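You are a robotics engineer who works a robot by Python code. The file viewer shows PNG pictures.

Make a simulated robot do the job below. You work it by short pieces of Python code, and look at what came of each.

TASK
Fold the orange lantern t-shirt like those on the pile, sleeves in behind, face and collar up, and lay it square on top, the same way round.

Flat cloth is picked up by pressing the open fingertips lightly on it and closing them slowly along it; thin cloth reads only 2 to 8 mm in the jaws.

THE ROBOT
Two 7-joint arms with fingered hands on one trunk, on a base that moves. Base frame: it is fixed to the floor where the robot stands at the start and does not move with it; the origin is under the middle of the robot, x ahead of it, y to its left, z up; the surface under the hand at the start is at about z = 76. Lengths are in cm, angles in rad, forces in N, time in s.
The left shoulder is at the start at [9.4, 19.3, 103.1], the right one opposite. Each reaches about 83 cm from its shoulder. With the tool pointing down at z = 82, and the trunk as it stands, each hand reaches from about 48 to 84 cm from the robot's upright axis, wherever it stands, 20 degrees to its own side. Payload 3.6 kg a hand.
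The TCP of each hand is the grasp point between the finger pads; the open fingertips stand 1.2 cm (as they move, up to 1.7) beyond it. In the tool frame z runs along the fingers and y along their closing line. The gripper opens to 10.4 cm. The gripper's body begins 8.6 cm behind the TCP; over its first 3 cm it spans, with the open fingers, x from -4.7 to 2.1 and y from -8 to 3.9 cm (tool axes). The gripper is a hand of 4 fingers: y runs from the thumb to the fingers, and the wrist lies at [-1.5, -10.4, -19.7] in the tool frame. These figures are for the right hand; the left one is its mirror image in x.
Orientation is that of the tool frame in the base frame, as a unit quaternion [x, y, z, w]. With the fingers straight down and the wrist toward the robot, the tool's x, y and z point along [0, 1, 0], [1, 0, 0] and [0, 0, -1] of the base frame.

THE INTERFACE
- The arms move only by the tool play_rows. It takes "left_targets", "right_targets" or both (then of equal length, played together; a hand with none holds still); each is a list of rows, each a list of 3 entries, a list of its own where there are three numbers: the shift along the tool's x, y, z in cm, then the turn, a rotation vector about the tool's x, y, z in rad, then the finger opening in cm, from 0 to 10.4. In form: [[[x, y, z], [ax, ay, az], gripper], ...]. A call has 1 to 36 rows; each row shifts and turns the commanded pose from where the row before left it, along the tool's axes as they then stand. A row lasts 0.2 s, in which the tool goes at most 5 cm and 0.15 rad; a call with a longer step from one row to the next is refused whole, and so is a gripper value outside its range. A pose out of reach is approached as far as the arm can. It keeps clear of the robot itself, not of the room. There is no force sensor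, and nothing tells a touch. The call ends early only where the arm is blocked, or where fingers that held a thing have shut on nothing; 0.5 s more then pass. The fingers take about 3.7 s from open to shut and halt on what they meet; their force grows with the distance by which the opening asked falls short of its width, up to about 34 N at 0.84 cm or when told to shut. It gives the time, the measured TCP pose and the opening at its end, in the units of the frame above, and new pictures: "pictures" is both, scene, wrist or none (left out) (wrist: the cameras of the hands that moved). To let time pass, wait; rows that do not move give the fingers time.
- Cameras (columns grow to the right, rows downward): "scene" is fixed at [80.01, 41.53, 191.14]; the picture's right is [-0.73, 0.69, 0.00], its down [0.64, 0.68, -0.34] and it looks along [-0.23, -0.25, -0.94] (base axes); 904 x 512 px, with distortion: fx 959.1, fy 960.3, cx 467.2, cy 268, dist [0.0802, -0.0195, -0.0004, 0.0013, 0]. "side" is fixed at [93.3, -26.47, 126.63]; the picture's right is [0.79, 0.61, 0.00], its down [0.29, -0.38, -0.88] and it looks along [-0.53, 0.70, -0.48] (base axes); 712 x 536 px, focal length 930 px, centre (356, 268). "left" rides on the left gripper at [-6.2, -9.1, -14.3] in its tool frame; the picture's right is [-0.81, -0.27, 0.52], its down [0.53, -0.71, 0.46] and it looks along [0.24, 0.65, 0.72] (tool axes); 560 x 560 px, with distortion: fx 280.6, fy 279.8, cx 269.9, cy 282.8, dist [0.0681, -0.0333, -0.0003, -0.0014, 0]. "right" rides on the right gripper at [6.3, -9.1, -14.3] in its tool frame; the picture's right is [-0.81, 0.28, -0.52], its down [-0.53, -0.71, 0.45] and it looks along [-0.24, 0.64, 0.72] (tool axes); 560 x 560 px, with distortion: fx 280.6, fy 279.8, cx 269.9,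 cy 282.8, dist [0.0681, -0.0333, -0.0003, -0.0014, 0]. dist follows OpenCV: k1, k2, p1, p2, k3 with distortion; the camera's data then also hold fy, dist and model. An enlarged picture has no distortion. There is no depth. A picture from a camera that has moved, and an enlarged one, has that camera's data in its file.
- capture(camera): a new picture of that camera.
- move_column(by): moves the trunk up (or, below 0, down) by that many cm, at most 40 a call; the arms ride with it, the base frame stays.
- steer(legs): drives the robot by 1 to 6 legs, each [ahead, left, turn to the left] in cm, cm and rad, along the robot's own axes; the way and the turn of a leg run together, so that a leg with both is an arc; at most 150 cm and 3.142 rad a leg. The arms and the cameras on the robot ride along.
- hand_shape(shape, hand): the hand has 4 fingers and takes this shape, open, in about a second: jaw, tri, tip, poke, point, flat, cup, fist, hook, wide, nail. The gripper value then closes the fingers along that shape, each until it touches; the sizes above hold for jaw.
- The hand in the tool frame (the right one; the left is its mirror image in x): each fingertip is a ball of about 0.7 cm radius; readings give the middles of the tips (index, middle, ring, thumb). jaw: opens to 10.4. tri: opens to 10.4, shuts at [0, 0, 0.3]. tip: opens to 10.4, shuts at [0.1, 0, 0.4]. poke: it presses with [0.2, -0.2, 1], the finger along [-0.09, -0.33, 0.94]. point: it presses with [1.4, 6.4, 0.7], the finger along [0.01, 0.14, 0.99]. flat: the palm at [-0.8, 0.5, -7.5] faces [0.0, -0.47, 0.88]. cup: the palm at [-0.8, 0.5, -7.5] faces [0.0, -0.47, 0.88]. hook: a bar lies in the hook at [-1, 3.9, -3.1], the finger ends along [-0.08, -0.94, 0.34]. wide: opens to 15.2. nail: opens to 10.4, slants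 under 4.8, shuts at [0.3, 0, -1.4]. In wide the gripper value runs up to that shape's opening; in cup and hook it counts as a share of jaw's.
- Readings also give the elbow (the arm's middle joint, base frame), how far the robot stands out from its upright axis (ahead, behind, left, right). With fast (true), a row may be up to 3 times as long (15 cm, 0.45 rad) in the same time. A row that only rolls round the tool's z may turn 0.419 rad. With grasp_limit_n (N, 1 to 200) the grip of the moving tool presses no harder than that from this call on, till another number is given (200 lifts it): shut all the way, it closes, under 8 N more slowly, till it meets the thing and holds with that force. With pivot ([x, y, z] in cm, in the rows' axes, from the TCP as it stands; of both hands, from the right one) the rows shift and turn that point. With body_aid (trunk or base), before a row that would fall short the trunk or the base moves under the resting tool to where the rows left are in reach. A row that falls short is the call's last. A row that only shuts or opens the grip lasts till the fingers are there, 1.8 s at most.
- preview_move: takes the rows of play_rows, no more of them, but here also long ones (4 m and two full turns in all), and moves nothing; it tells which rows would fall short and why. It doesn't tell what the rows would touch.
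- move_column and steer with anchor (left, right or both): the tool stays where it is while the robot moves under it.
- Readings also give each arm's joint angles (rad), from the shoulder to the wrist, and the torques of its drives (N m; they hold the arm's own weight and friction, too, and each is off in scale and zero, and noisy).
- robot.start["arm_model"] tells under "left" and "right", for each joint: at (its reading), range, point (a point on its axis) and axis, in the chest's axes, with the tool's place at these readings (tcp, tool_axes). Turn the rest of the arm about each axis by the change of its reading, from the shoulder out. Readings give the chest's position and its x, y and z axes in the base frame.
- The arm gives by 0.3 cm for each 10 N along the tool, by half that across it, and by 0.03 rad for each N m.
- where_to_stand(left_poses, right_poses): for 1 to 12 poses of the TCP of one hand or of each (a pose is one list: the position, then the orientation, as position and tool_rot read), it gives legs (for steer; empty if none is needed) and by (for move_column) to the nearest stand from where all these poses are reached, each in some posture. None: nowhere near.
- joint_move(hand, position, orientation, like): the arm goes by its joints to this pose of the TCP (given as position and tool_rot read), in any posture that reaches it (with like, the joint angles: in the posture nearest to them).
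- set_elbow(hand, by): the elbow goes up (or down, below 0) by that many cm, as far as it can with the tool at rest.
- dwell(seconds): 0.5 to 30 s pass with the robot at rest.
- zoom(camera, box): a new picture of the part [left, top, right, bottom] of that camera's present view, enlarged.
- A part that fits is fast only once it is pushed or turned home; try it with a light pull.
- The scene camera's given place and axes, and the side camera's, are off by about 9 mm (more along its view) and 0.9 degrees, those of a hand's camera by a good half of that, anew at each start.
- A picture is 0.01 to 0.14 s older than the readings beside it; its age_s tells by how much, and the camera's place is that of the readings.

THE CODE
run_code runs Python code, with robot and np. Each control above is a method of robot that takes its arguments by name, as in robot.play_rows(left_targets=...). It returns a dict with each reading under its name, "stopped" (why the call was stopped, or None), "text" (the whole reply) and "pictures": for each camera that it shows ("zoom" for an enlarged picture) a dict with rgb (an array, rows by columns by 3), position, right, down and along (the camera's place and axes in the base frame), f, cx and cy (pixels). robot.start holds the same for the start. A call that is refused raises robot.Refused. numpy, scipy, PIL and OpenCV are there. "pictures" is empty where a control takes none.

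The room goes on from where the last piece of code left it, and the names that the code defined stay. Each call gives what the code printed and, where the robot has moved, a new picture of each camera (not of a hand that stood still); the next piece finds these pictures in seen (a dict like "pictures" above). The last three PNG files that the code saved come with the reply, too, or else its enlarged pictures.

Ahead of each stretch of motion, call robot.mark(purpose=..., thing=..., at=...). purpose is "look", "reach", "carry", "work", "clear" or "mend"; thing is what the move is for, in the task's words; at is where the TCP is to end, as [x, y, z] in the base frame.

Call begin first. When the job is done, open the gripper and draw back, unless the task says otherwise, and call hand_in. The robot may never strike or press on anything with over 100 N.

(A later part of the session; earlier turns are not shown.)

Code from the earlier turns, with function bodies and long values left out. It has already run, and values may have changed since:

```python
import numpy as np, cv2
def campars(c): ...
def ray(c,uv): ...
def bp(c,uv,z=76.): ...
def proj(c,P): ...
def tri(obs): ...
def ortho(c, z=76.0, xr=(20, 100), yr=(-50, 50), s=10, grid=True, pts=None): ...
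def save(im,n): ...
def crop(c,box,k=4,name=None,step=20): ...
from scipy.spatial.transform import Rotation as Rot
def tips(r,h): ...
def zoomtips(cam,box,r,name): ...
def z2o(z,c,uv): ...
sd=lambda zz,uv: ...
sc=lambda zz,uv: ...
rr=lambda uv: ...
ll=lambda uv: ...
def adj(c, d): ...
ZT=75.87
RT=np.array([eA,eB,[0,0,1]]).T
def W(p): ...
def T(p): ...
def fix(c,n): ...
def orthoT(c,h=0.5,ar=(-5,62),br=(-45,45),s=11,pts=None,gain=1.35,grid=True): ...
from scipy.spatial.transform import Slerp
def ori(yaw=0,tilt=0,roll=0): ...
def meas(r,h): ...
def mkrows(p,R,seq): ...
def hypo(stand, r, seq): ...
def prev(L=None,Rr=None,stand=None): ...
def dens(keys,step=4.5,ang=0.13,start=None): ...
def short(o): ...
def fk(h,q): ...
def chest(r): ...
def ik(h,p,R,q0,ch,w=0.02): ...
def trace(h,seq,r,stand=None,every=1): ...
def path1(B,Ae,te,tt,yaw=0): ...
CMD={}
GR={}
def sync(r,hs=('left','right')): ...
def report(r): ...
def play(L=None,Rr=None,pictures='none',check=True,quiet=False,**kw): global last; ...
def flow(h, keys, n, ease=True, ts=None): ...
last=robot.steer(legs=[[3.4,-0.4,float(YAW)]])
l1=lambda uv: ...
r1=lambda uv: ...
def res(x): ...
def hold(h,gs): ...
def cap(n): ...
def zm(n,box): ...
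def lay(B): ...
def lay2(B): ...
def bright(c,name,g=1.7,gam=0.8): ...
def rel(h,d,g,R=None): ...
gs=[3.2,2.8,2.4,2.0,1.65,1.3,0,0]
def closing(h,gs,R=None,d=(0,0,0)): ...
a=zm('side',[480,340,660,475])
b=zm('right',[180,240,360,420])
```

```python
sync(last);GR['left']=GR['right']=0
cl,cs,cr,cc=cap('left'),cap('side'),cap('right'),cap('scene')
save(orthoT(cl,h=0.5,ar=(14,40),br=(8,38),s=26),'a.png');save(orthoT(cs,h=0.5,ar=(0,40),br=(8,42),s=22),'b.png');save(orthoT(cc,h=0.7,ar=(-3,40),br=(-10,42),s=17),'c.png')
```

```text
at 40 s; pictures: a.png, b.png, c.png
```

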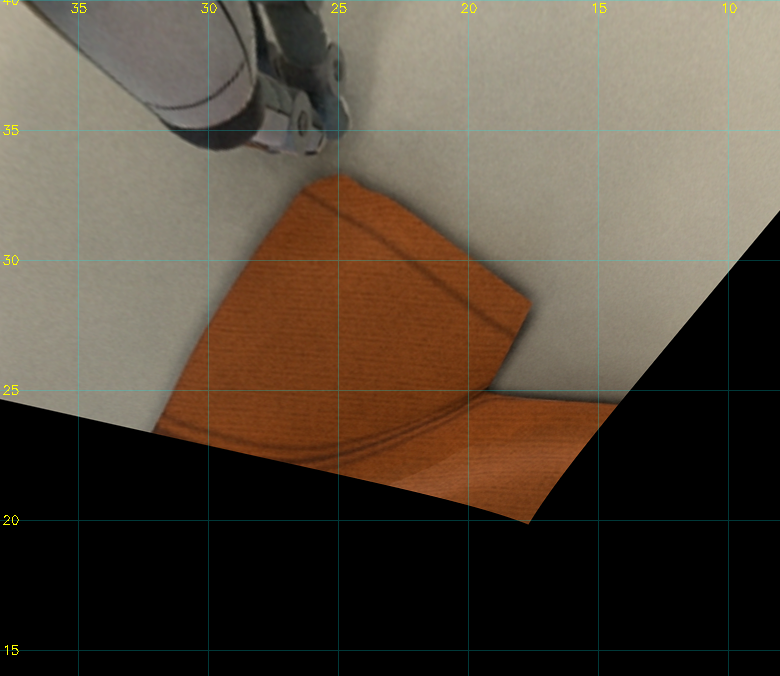

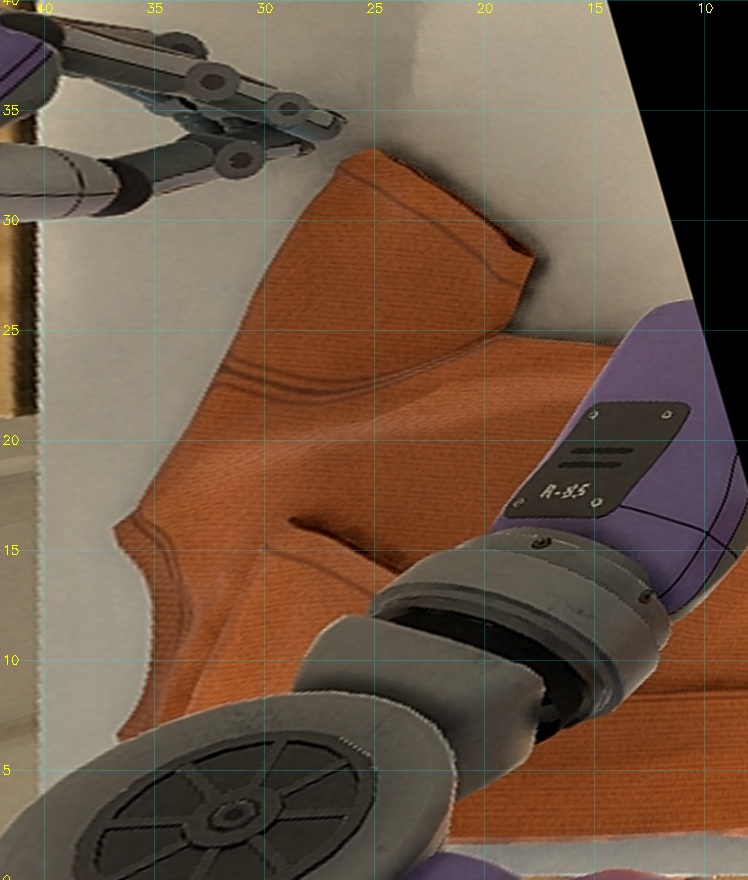

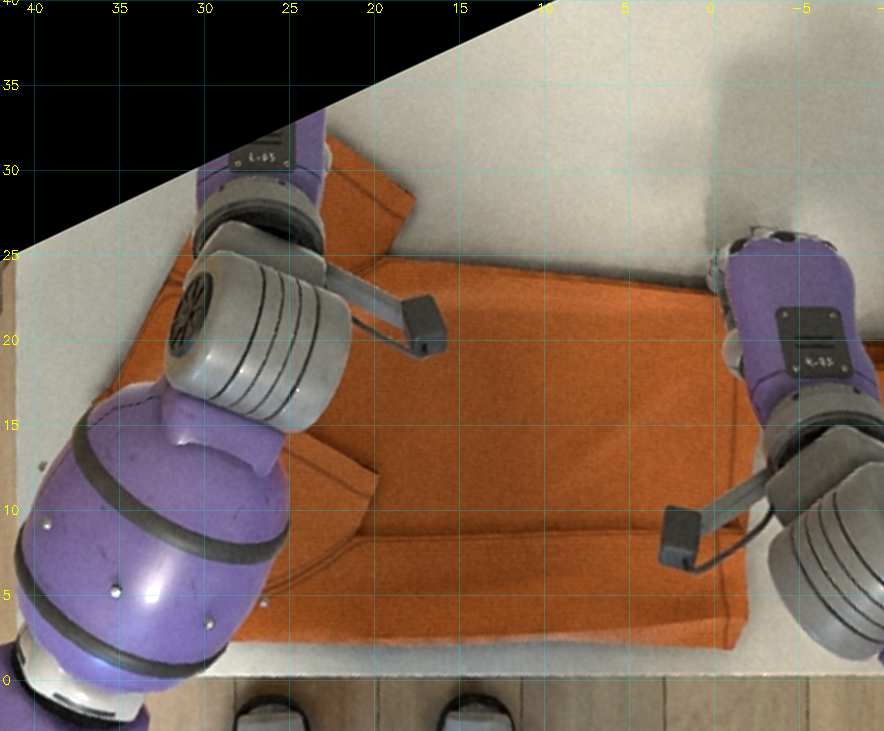

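```python
robot.mark(purpose='mend',thing='far sleeve of the t-shirt, new grip',at=list(map(float,W([29.3,24.1,1.2]))))
ts=np.array([0,0.68,1.0])
L=flow('left',[(W([29.6,24.2,3.2]),ori(0,1),3.9),(W([29.3,24.1,1.15]),ori(0,1),3.9)],12,ts=ts,ease=False)
Rr=flow('right',[(W([27,-0.8,3.6]),ori(0,-3),3.6),(W([27.6,-1,3.5]),ori(0,-2),3.6)],12,ts=ts,ease=False)
r=play(L,Rr)
gs=[3.5,3.1,2.7,2.35,2.0,1.65,1.3,0,0]
r=play(hold('left',gs))
a=zm('side',[440,350,620,485]);bright(a,'a.png');b=zm('left',[180,250,360,430]);bright(b,'b.png')
```

```text
t 42.8 stopped None
left T [29.32 24.09  1.45] err [ 0.02 -0.01  0.3 ] rot err [ 0.001 -0.001 -0.001] open 3.92
   tips tool [[-0.59, 2.62, 0.43], [1.13, 2.59, 0.42], [2.82, 2.72, 0.11], [0.01, -2.78, 0.33]]
   tips T [[31.95, 23.5, 1.07], [31.92, 25.22, 1.08], [32.04, 26.91, 1.39], [26.55, 24.11, 1.07]]
   q [1.744, 0.312, -0.967, 1.283, 0.555, -1.339, 0.747] tau [14.17, -0.68, 4.03, 2.68, -0.02, 0.12, 0.02]
right T [27.61 -0.97  3.47] err [ 0.01  0.03 -0.03] rot err [-0.001 -0.002  0.001] open 3.71
   tips tool [[0.58, 2.48, 0.43], [-1.03, 2.48, 0.45], [-2.83, 2.46, 0.1], [0.03, -2.57, 0.33]]
   tips T [[30.07, -0.39, 2.96], [30.07, -2.0, 2.94], [30.06, -3.8, 3.29], [25.03, -0.94, 3.23]]
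   q [2.129, 0.667, -1.566, 1.408, -2.079, 1.091, -2.274] tau [19.11, 0.94, 6.9, 0.14, -0.55, -0.48, 0.03]
t 45.5 stopped None
left T [29.31 24.15  1.36] err [0.01 0.05 0.21] rot err [ 0.002 -0.003  0.001] open 0.72
   tips tool [[-0.61, 1.07, 0.33], [1.04, 0.82, 0.12], [2.64, 0.76, 0.05], [0.05, -0.02, -0.1]]
   tips T [[30.39, 23.54, 1.05], [30.13, 25.19, 1.26], [30.07, 26.79, 1.33], [29.29, 24.2, 1.46]]
   q [1.742, 0.316, -0.969, 1.286, 0.552, -1.335, 0.75] tau [14.41, -0.22, 4.45, 3.35, 0.05, 0.21, 0.04]
right T [27.58 -0.95  3.51] err [-0.02  0.05  0.01] rot err [-0.004 -0.001  0.001] open 3.71
   tips tool [[0.58, 2.48, 0.43], [-1.03, 2.48, 0.45], [-2.83, 2.46, 0.1], [0.03, -2.57, 0.33]]
   tips T [[30.05, -0.37, 2.99], [30.05, -1.98, 2.98], [30.04, -3.78, 3.34], [25.0, -0.92, 3.27]]
   q [2.129, 0.668, -1.566, 1.408, -2.079, 1.091, -2.274] tau [19.55, 1.97, 7.22, 0.45, -0.56, -0.47, 0.06]
at 45 s; pictures: scene, right, left, side, a.png, b.png
```

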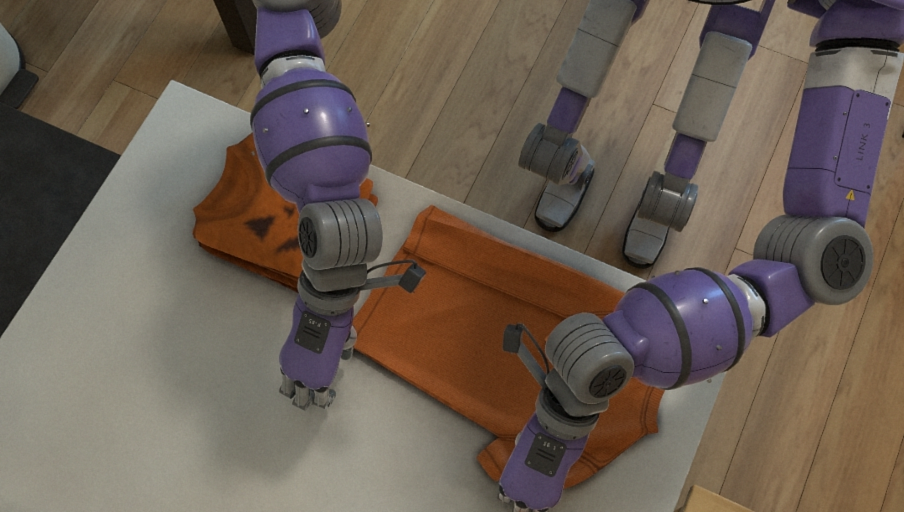

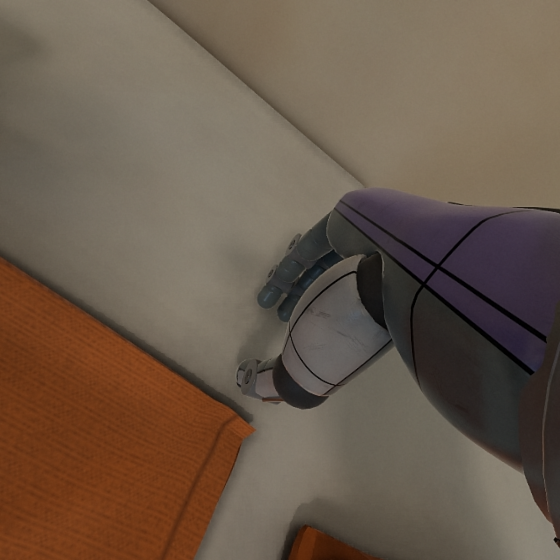

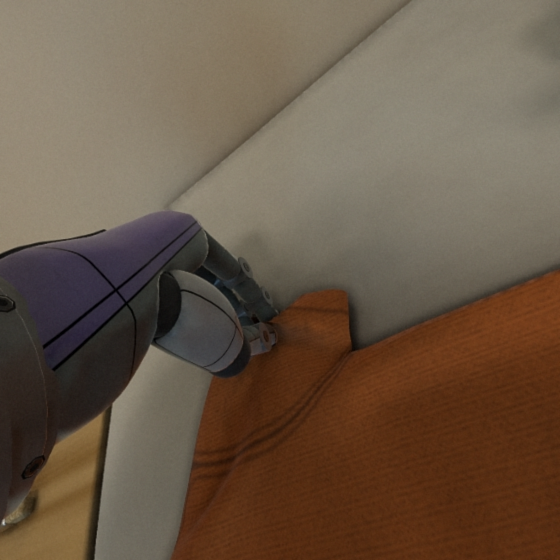

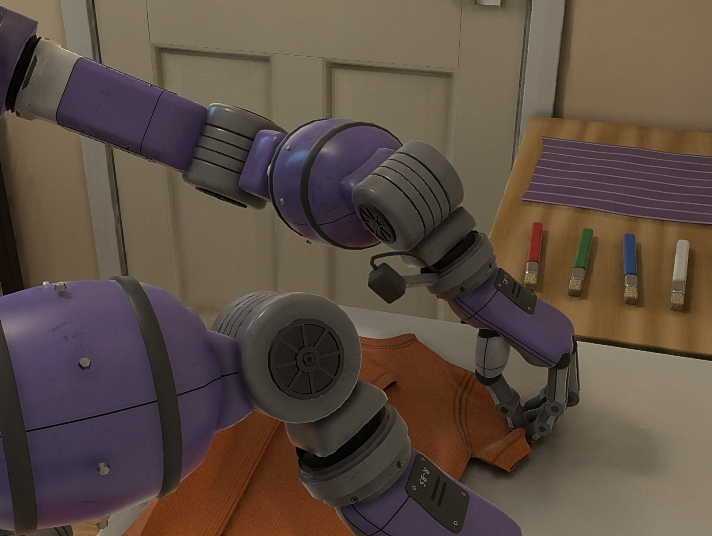

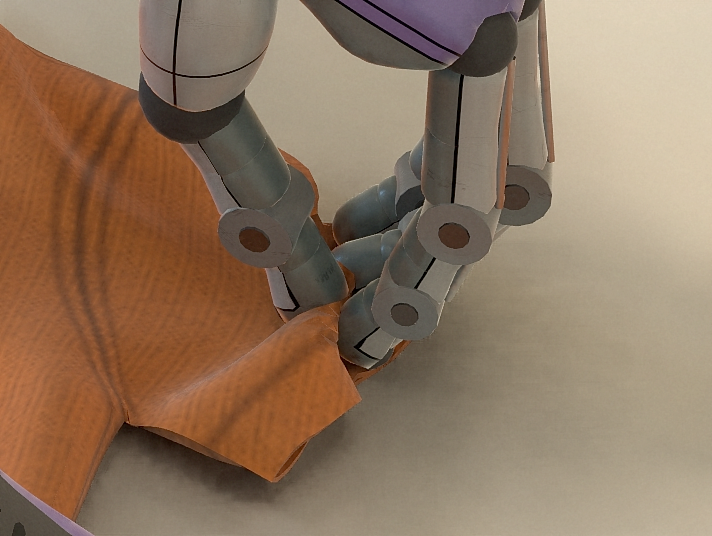

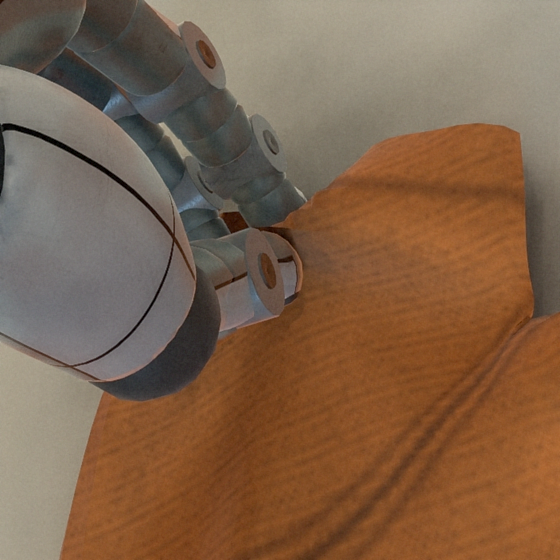

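```python
cl,cs,cr,cc=cap('left'),cap('side'),cap('right'),cap('scene')
save(orthoT(cc,h=0.7,ar=(-3,40),br=(-10,42),s=17),'c.png')
for nm,ob in dict(pit=[(cl,(353,350)),(cs,(472,457))],colF=[(cc,(658,433)),(cs,(414,334))]).items():
    X,e=tri(ob);print(nm,T(X),np.round(e,2))
print(T(bp(cr,[(254,430)],ZT+1.0)))
```

```text
pit [25.924 19.535  0.625] [0.02 0.02]
colF [17.321 36.381  0.794] [0.17 0.17]
[[22.987 -3.268  1.   ]]
at 45 s; pictures: c.png
```

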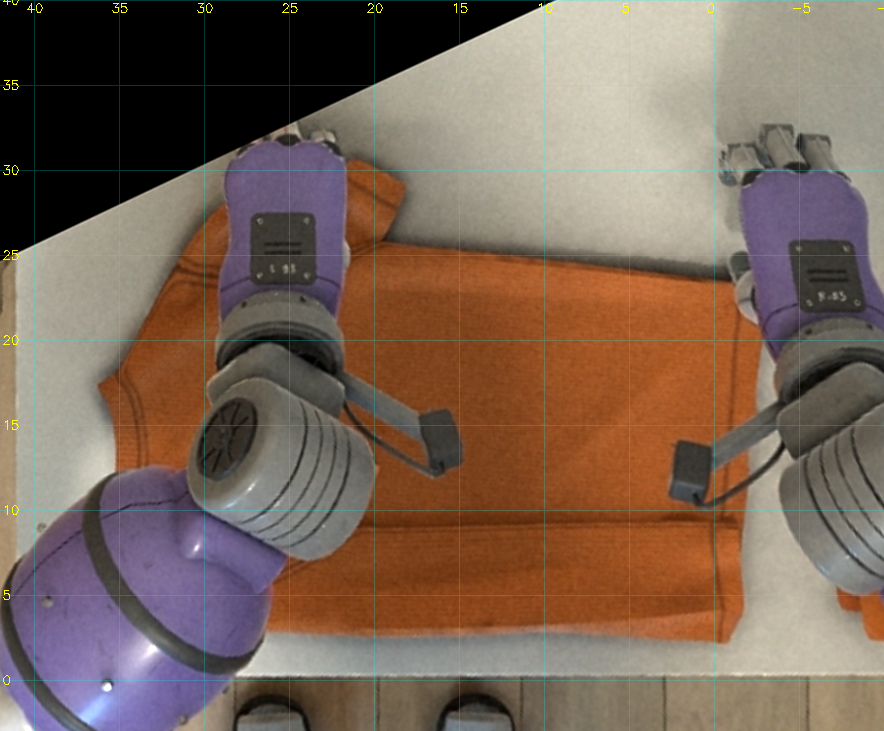

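```python
robot.mark(purpose='work',thing='fold the far sleeve and side of the t-shirt in',at=list(map(float,W([10.6,25.5,2.8]))))
r=play(flow('left',[(W([28.2,24.2,5.5]),ori(0,0),0),(W([24.8,24.4,9.1]),ori(0,0),0),(W([20,24.8,10.7]),ori(0,2),0),(W([16.5,25.1,9.8]),ori(0,4),0)],14))
cc=cap('scene');cr=cap('right');save(cr['rgb'],'a.png');save(orthoT(cc,h=0.7,ar=(-3,40),br=(-10,42),s=17),'c.png')
```

```text
t 48.8 stopped None
left T [16.45 25.05  9.81] err [-0.05 -0.05  0.01] rot err [-0.004  0.004  0.003] open 0.32
   tips tool [[-0.69, 1.22, 0.41], [1.04, 0.63, 0.28], [2.73, 0.47, 0.12], [-0.14, -0.01, 0.01]]
   tips T [[17.7, 24.36, 9.48], [17.1, 26.09, 9.57], [16.92, 27.78, 9.71], [16.44, 24.91, 9.8]]
   q [1.709, 0.536, -0.902, 1.993, 0.625, -1.756, 0.998] tau [13.4, 0.47, 6.13, 2.2, -0.45, 0.35, 0.02]
right T [27.6  -0.98  3.48] err [ 0.    0.02 -0.02] rot err [-0.001 -0.002  0.001] open 3.71
   tips tool [[0.58, 2.48, 0.43], [-1.03, 2.48, 0.45], [-2.83, 2.46, 0.1], [0.03, -2.57, 0.33]]
   tips T [[30.07, -0.39, 2.97], [30.07, -2.0, 2.95], [30.06, -3.8, 3.3], [25.02, -0.95, 3.24]]
   q [2.131, 0.668, -1.566, 1.41, -2.079, 1.091, -2.274] tau [19.22, 0.92, 7.25, 0.24, -0.6, -0.43, 0.01]
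at 50 s; pictures: scene, left, side, a.png, c.png
```

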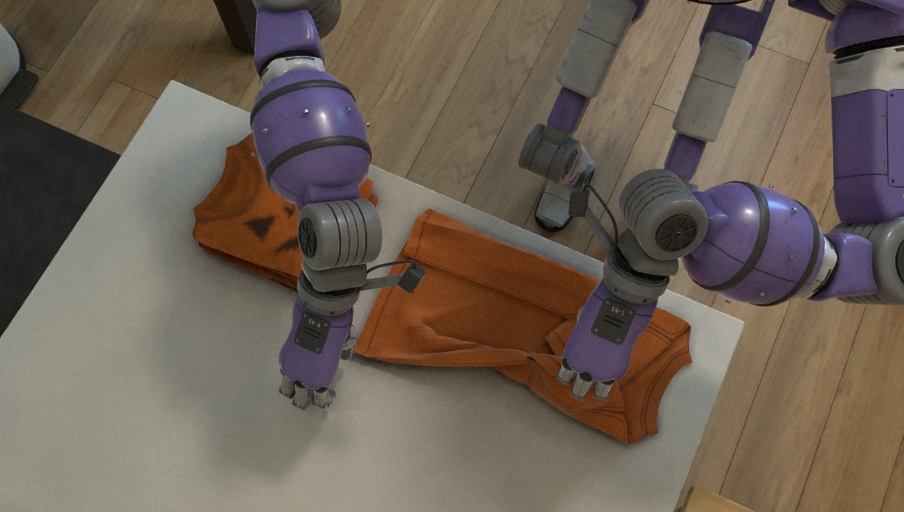

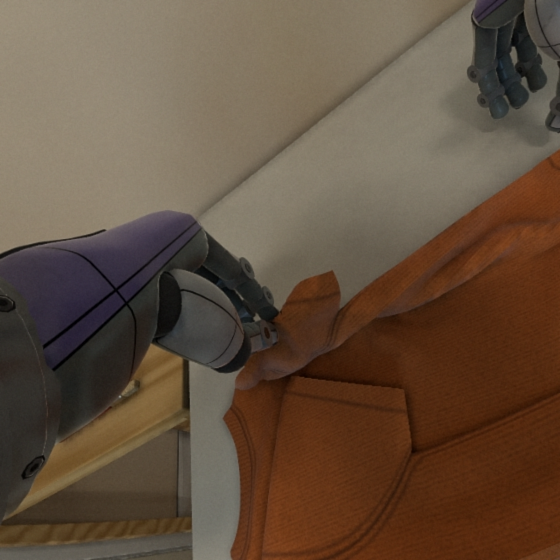

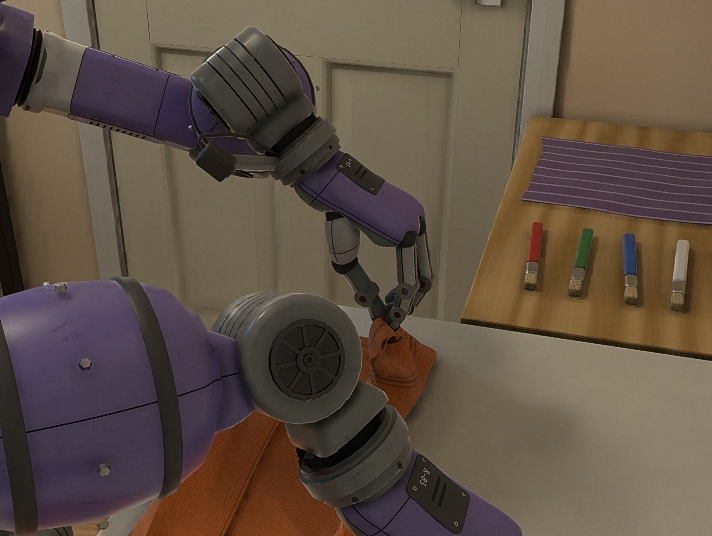

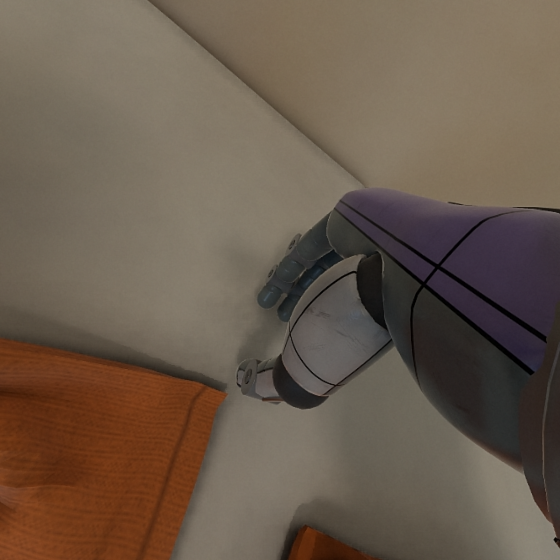

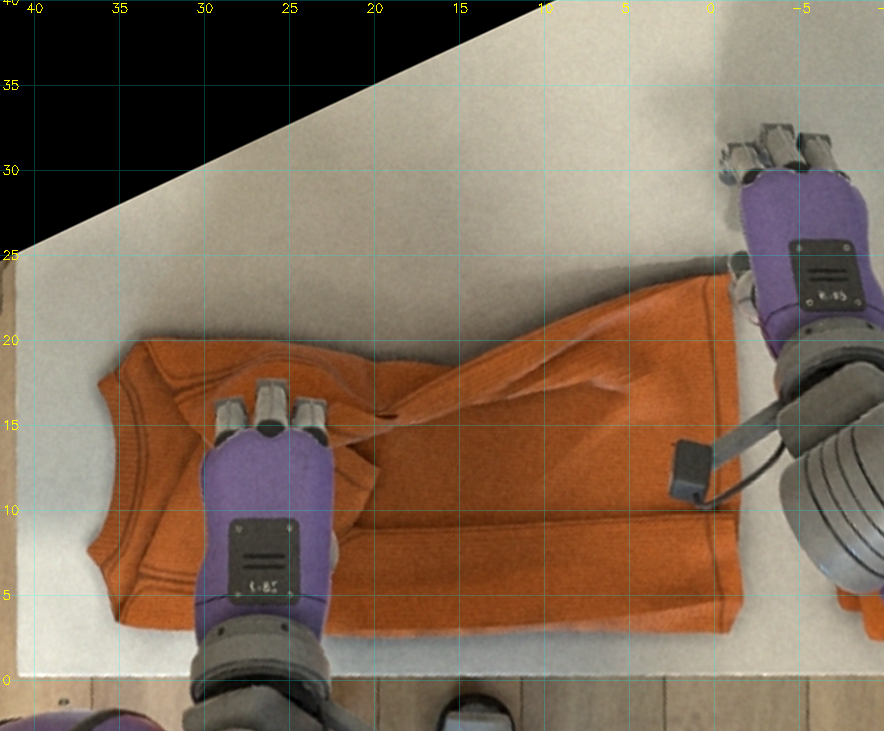

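```python
a=zm('scene',[340,280,600,430]);bright(a,'a.png');b=zm('left',[270,110,560,400]);bright(b,'b.png');c=zm('right',[0,300,260,560]);bright(c,'c.png')
cl=cap('left')
X,e=tri([(cr,(227,393)),(cc,(356,354))]);print('corner',T(X),e)
```

```text
corner [24.066 -0.488  1.361] [0.2624536513561837, 0.26245365135618653]
at 55 s; pictures: a.png, b.png, c.png
```

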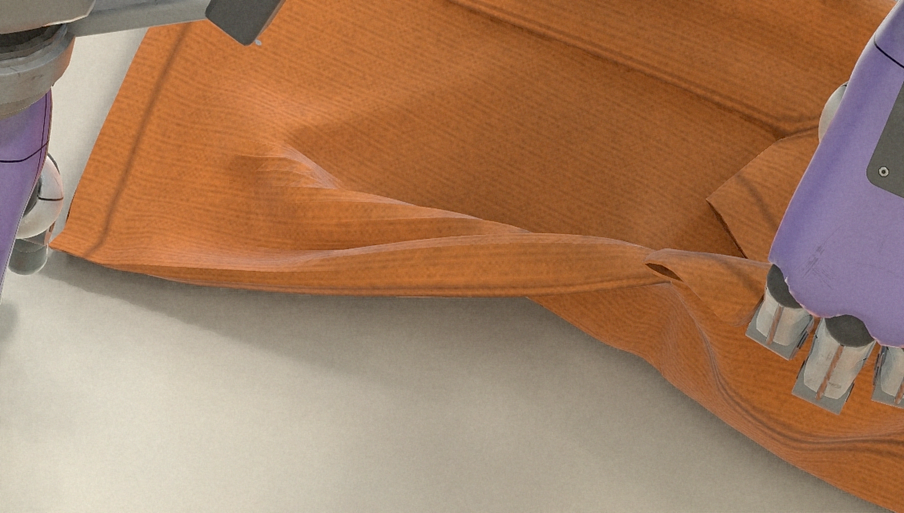

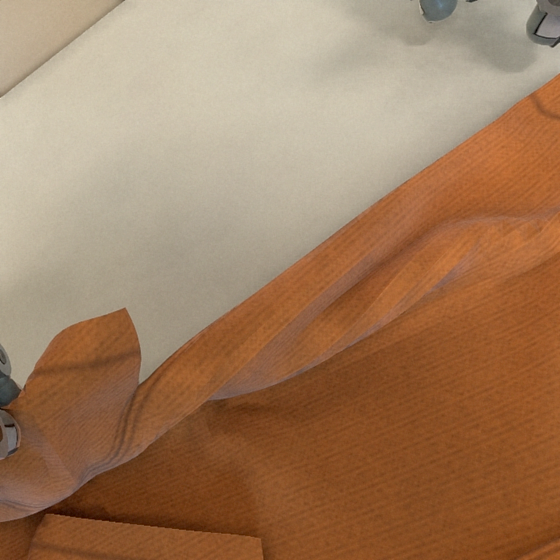

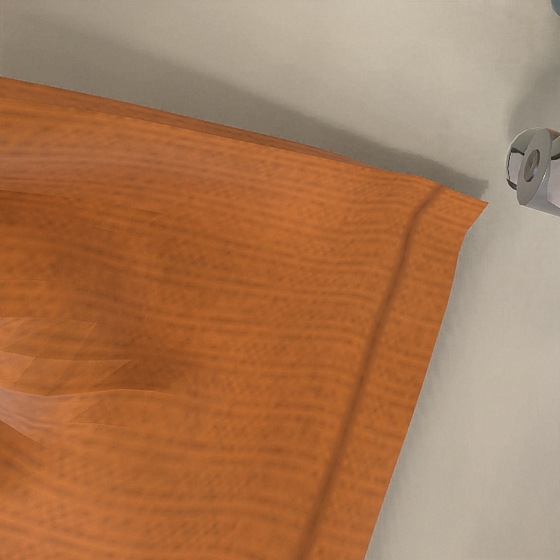

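```python
def curve3d(c1,pts1,c2,poly2):
    poly=np.array(poly2,float);s=np.linspace(0,len(poly)-1,400);P=np.c_[np.interp(s,range(len(poly)),poly[:,0]),np.interp(s,range(len(poly)),poly[:,1])]
    out=[]
    for uv in pts1:
        p,v=ray(c1,[uv]);hs=np.linspace(-0.5,12,500);X=p+v*((ZT+hs-p[2])/v[0,2])[:,None]
        d=np.linalg.norm(proj(c2,X)[:,None]-P[None],axis=2).min(1);i=d.argmin();out.append((np.round(T(X[i]),2),round(d[i],1)))
    return out
pts=[(100,268),(150,279),(200,286),(250,290),(300,293),(400,296),(500,297),(600,291)]
for o in curve3d(a,pts,c,[(487,203),(440,183),(370,166),(300,143),(200,118),(100,95),(0,77)]):print(o)
for o in curve3d(a,pts+[(668,282)],b,[(560,72),(480,133),(400,187),(300,259),(220,318),(170,353),(140,385)]):print(o)
```

```text
(array([23.93,  1.13,  0.78]), np.float64(0.4))
(array([23.55,  2.95,  0.85]), np.float64(0.2))
(array([23.13,  4.77,  1.35]), np.float64(0.5))
(array([22.62,  6.53,  1.85]), np.float64(0.4))
(array([22.08,  8.25,  2.36]), np.float64(0.1))
(array([20.09, 11.1 , -0.42]), np.float64(138.8))
(array([18.6 , 14.36, -0.5 ]), np.float64(14196.7))
(array([16.89, 17.52, -0.5 ]), np.float64(14196.7))
(array([23.97,  1.18,  1.  ]), np.float64(0.2))
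(array([23.6 ,  3.  ,  1.13]), np.float64(0.5))
(array([23.17,  4.8 ,  1.53]), np.float64(0.4))
(array([22.65,  6.56,  2.03]), np.float64(0.6))
(array([22.11,  8.27,  2.51]), np.float64(0.8))
(array([20.97, 11.63,  3.56]), np.float64(0.7))
(array([19.79, 14.89,  4.61]), np.float64(0.3))
(array([18.48, 18.  ,  5.91]), np.float64(0.3))
(array([17.42, 20.  ,  6.66]), np.float64(0.3))
at 55 s; pictures: none, as the robot has not moved
```

```python
def byF(h,F,R,g):
    off=np.array([-0.25 if h=='right' else 0.25,g/2+0.7,0.42])
    return (W(F)-R@off,R,g)
def roll_check(R): return np.round(RT.T@R@np.array([-3.3,0,0]),2)
print(roll_check(ori(15,-25,5)),roll_check(ori(15,-25,-5)))
rs=5 if roll_check(ori(15,-25,5))[2]<0 else -5
K=[byF('right',[25.6,7.0,3.0],ori(14,-21,rs),4.6),byF('right',[23.9,8.3,1.1],ori(15,-25,rs),4.6),byF('right',[21.5,7.4,1.1],ori(14,-25,rs),4.6),byF('right',[21.7,3.2,1.1],ori(10,-25,rs),4.6)]
for k in K:print(np.round(T(k[0]),2))
robot.mark(purpose='reach',thing='far side edge of the t-shirt near the hem',at=list(map(float,K[-1][0])))
r=play(None,flow('right',K,18,ts=np.array([0,0.4,0.57,0.76,1.0])))
a=zm('scene',[300,260,560,410]);bright(a,'a.png');b=zm('left',[380,40,560,220]);bright(b,'b.png');c=zm('right',[160,230,360,430]);bright(c,'c.png')
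```

```text
[ 0.73 -3.21 -0.26] [ 0.97 -3.14  0.26]
[22.98  6.57  4.49]
[21.4   7.85  2.77]
[18.99  6.99  2.77]
[19.17  2.97  2.77]
t 59.6 stopped None
left T [16.47 25.06  9.79] err [-0.03 -0.04 -0.01] rot err [-0.001 -0.003  0.003] open 0.32
   tips tool [[-0.69, 1.22, 0.41], [1.04, 0.63, 0.28], [2.73, 0.47, 0.12], [-0.14, -0.01, 0.01]]
   tips T [[17.72, 24.38, 9.47], [17.11, 26.1, 9.56], [16.94, 27.79, 9.7], [16.46, 24.92, 9.78]]
   q [1.707, 0.538, -0.904, 1.998, 0.616, -1.756, 1.0] tau [13.72, 0.21, 6.02, 2.3, -0.57, 0.34, 0.07]
right T [19.18  2.99  2.73] err [ 0.01  0.02 -0.04] rot err [-0.002 -0.002  0.002] open 4.58
   tips tool [[0.59, 3.08, 0.39], [-1.05, 2.98, 0.37], [-2.81, 2.97, 0.11], [-0.01, -3.02, 0.27]]
   tips T [[21.68, 4.07, 1.13], [21.83, 2.43, 1.06], [22.18, 0.69, 1.17], [16.37, 2.51, 3.76]]
   q [2.124, 0.607, -1.51, 1.372, -1.702, 1.356, -2.503] tau [19.58, 1.18, 6.84, -0.25, -0.06, -0.14, 0.03]
at 60 s; pictures: scene, right, side, a.png, b.png, c.png
```

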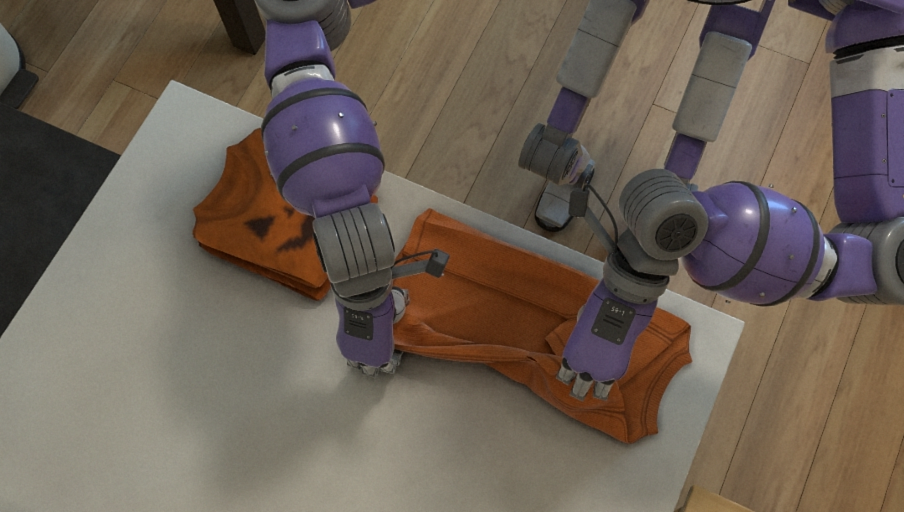

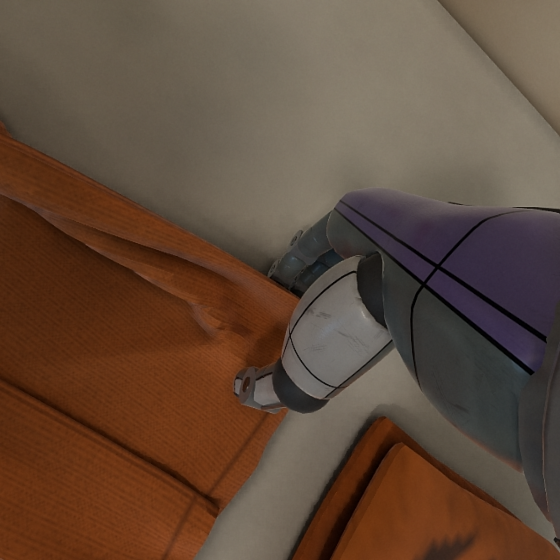

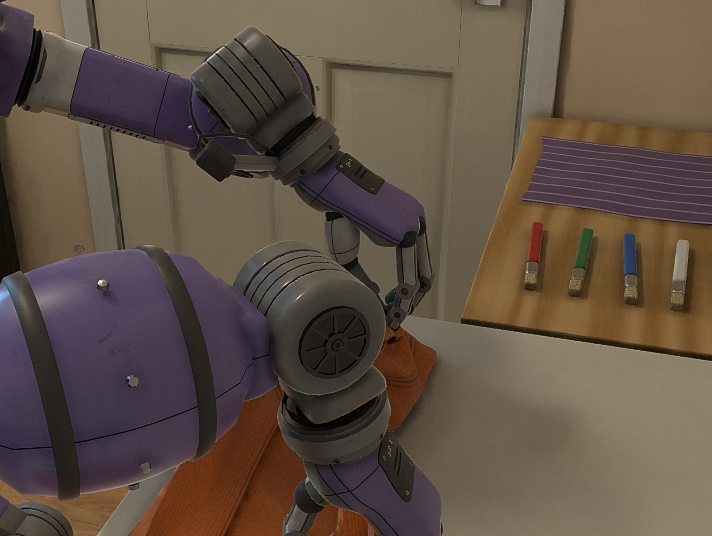

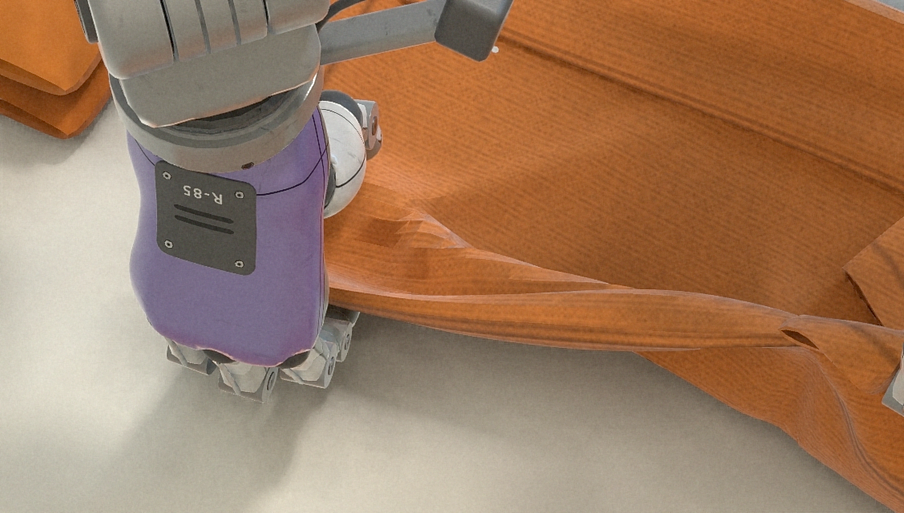

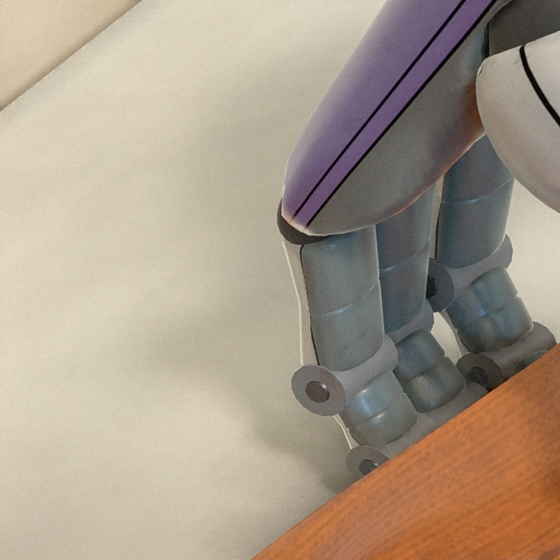

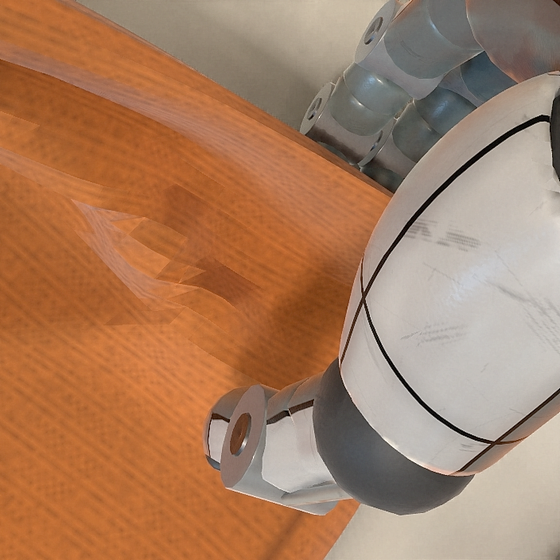

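```python
Rq=ori(10,-25,rs)
gs=[4.1,3.6,3.1,2.6,2.1,1.7,1.3,0.0,0.0,0.0]
ge=[4.1,3.6,3.1,2.6,2.1,1.7,1.3,0.8,0.4,0.4]
seq=[]
for i,(g,e) in enumerate(zip(gs,ge)):
    t=min(1,(i+1)/8)
    p,_,_=byF('right',[21.7-0.2*t,3.2,1.1+0.6*t],Rq,e);seq.append((p,Rq,g))
robot.mark(purpose='work',thing='pinch the far side edge near the hem',at=list(map(float,seq[-1][0])))
r=play(None,seq)
b=zm('left',[380,40,560,220]);bright(b,'b.png');c=zm('right',[160,230,360,430]);bright(c,'c.png')
```

```text
t 62.7 stopped None
left T [16.47 25.06  9.79] err [-0.03 -0.04 -0.01] rot err [-0.001 -0.003  0.003] open 0.32
   tips tool [[-0.69, 1.22, 0.41], [1.04, 0.63, 0.28], [2.73, 0.47, 0.12], [-0.14, -0.01, 0.01]]
   tips T [[17.72, 24.38, 9.47], [17.11, 26.1, 9.56], [16.94, 27.79, 9.7], [16.46, 24.92, 9.78]]
   q [1.707, 0.538, -0.904, 1.998, 0.616, -1.756, 1.0] tau [13.44, 0.68, 6.05, 2.56, -0.57, 0.35, 0.06]
right T [20.88  3.31  2.5 ] err [0.03 0.01 0.02] rot err [-0.002 -0.002  0.002] open 0.61
   tips tool [[0.64, 1.47, 0.42], [-1.09, 0.09, 0.36], [-2.78, 0.02, 0.11], [-0.01, -1.51, 0.3]]
   tips T [[21.92, 4.18, 1.55], [20.96, 2.25, 2.05], [21.23, 0.57, 2.18], [19.4, 3.07, 2.86]]
   q [2.122, 0.553, -1.508, 1.264, -1.696, 1.351, -2.555] tau [19.81, 1.75, 6.94, 0.2, 0.01, -0.28, 0.06]
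at 64 s; pictures: scene, right, side, b.png, c.png
```

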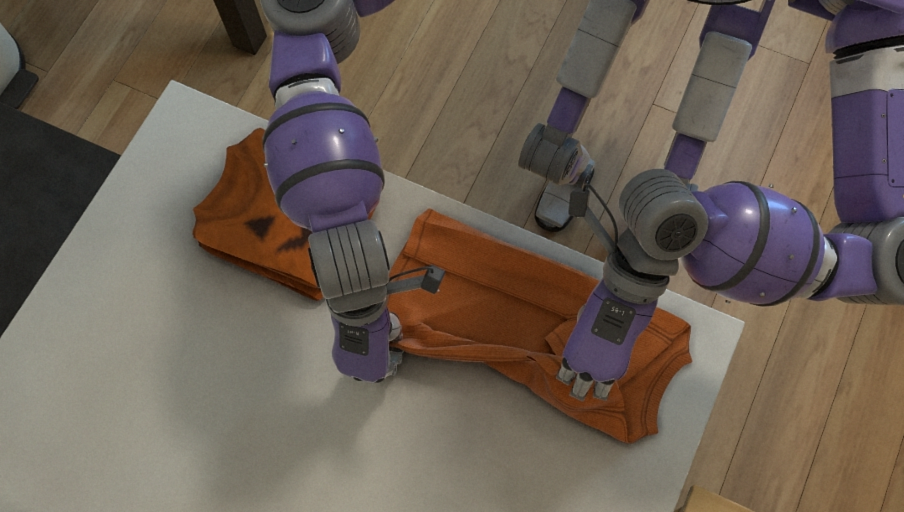

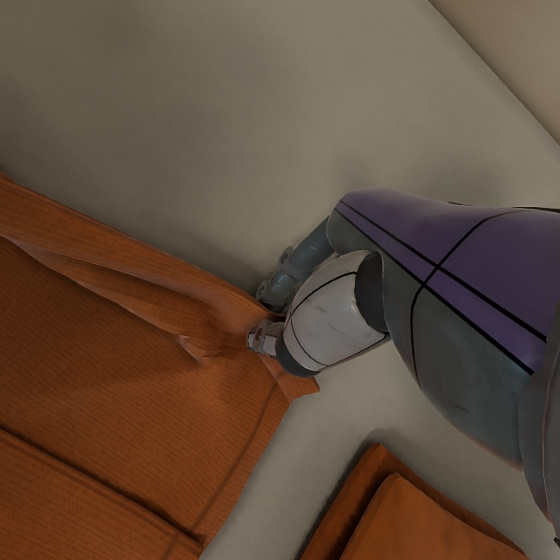

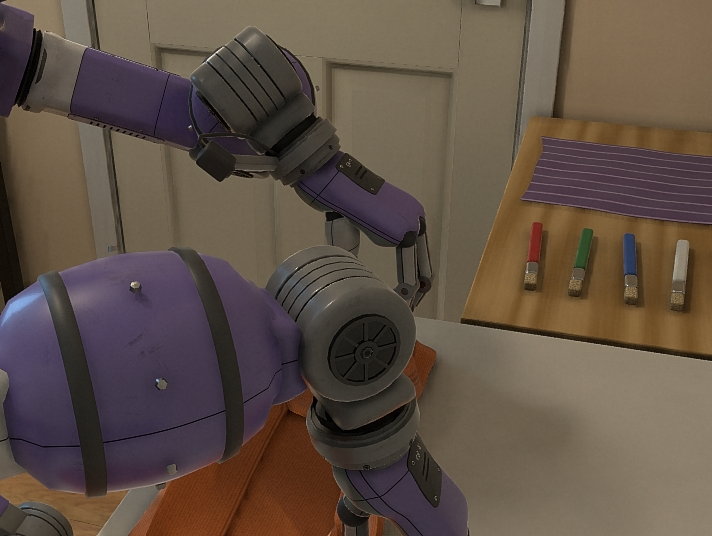

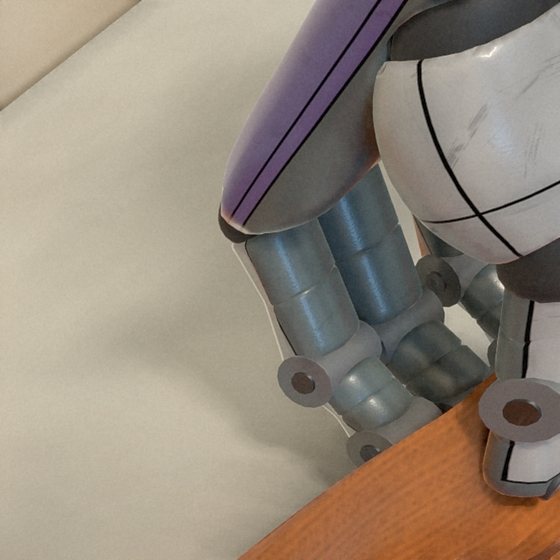

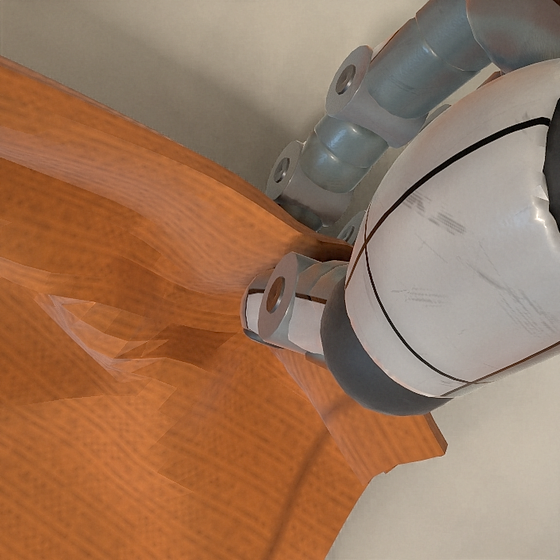

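```python
def byP(P,R,off,g=0): return (W(P)-R@np.array(off,float),R,g)
offR=[-0.55,-0.7,0.33]
robot.mark(purpose='work',thing='fold the far sleeve and side of the t-shirt in',at=list(map(float,W([10.8,25.5,3.0]))))
ts=np.array([0,0.27,0.52,0.77,1.0])
KR=[byP([19.7,2.5,4.7],ori(7,-17,3),offR),byP([17.8,2.4,5.1],ori(4,-6,1),offR),byP([15.7,2.4,4.1],ori(2,4,0),offR),byP([14.3,2.5,2.5],ori(0,12,0),offR)]
KL=[(W([15.6,25.1,9.4]),ori(0,5),0),(W([14.0,25.2,8.2]),ori(0,7),0),(W([12.2,25.3,5.8]),ori(0,10),0),(W([10.8,25.4,3.2]),ori(0,12),0)]
r=play(flow('left',KL,14,ts=ts),flow('right',KR,14,ts=ts))
cc=cap('scene');save(orthoT(cc,h=0.9,ar=(-3,32),br=(-10,42),s=17),'c.png')
a=zm('side',[180,290,480,516]);bright(a,'a.png')
```

```text
t 66.8 stopped None
left T [10.82 25.36  3.19] err [ 0.02 -0.04 -0.01] rot err [ 0.004  0.001 -0.001] open 0.32
   tips tool [[-0.69, 1.22, 0.41], [1.04, 0.63, 0.28], [2.73, 0.47, 0.12], [-0.14, -0.01, 0.01]]
   tips T [[12.1, 24.67, 3.04], [11.5, 26.4, 3.05], [11.31, 28.09, 3.18], [10.81, 25.22, 3.18]]
   q [1.484, 0.667, -1.038, 2.283, 0.318, -1.679, 1.169] tau [11.05, 1.56, 5.74, 2.91, -0.64, 0.2, 0.06]
right T [14.92  3.12  2.95] err [ 0.    0.07 -0.02] rot err [ 0.005  0.002 -0.001] open 0.0
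   tips tool [[0.59, 1.05, 0.41], [-1.17, -0.09, 0.31], [-2.84, 0.0, 0.0], [0.26, -0.3, 0.09]]
   tips T [[16.03, 3.71, 2.77], [14.89, 1.95, 2.62], [14.92, 0.28, 2.93], [14.64, 3.38, 2.8]]
   q [2.039, 0.89, -1.628, 2.169, -2.615, 1.3, -1.679] tau [14.44, 2.39, 6.75, 1.52, -1.02, 0.08, 0.04]
at 67 s; pictures: scene, right, left, side, c.png, a.png
```

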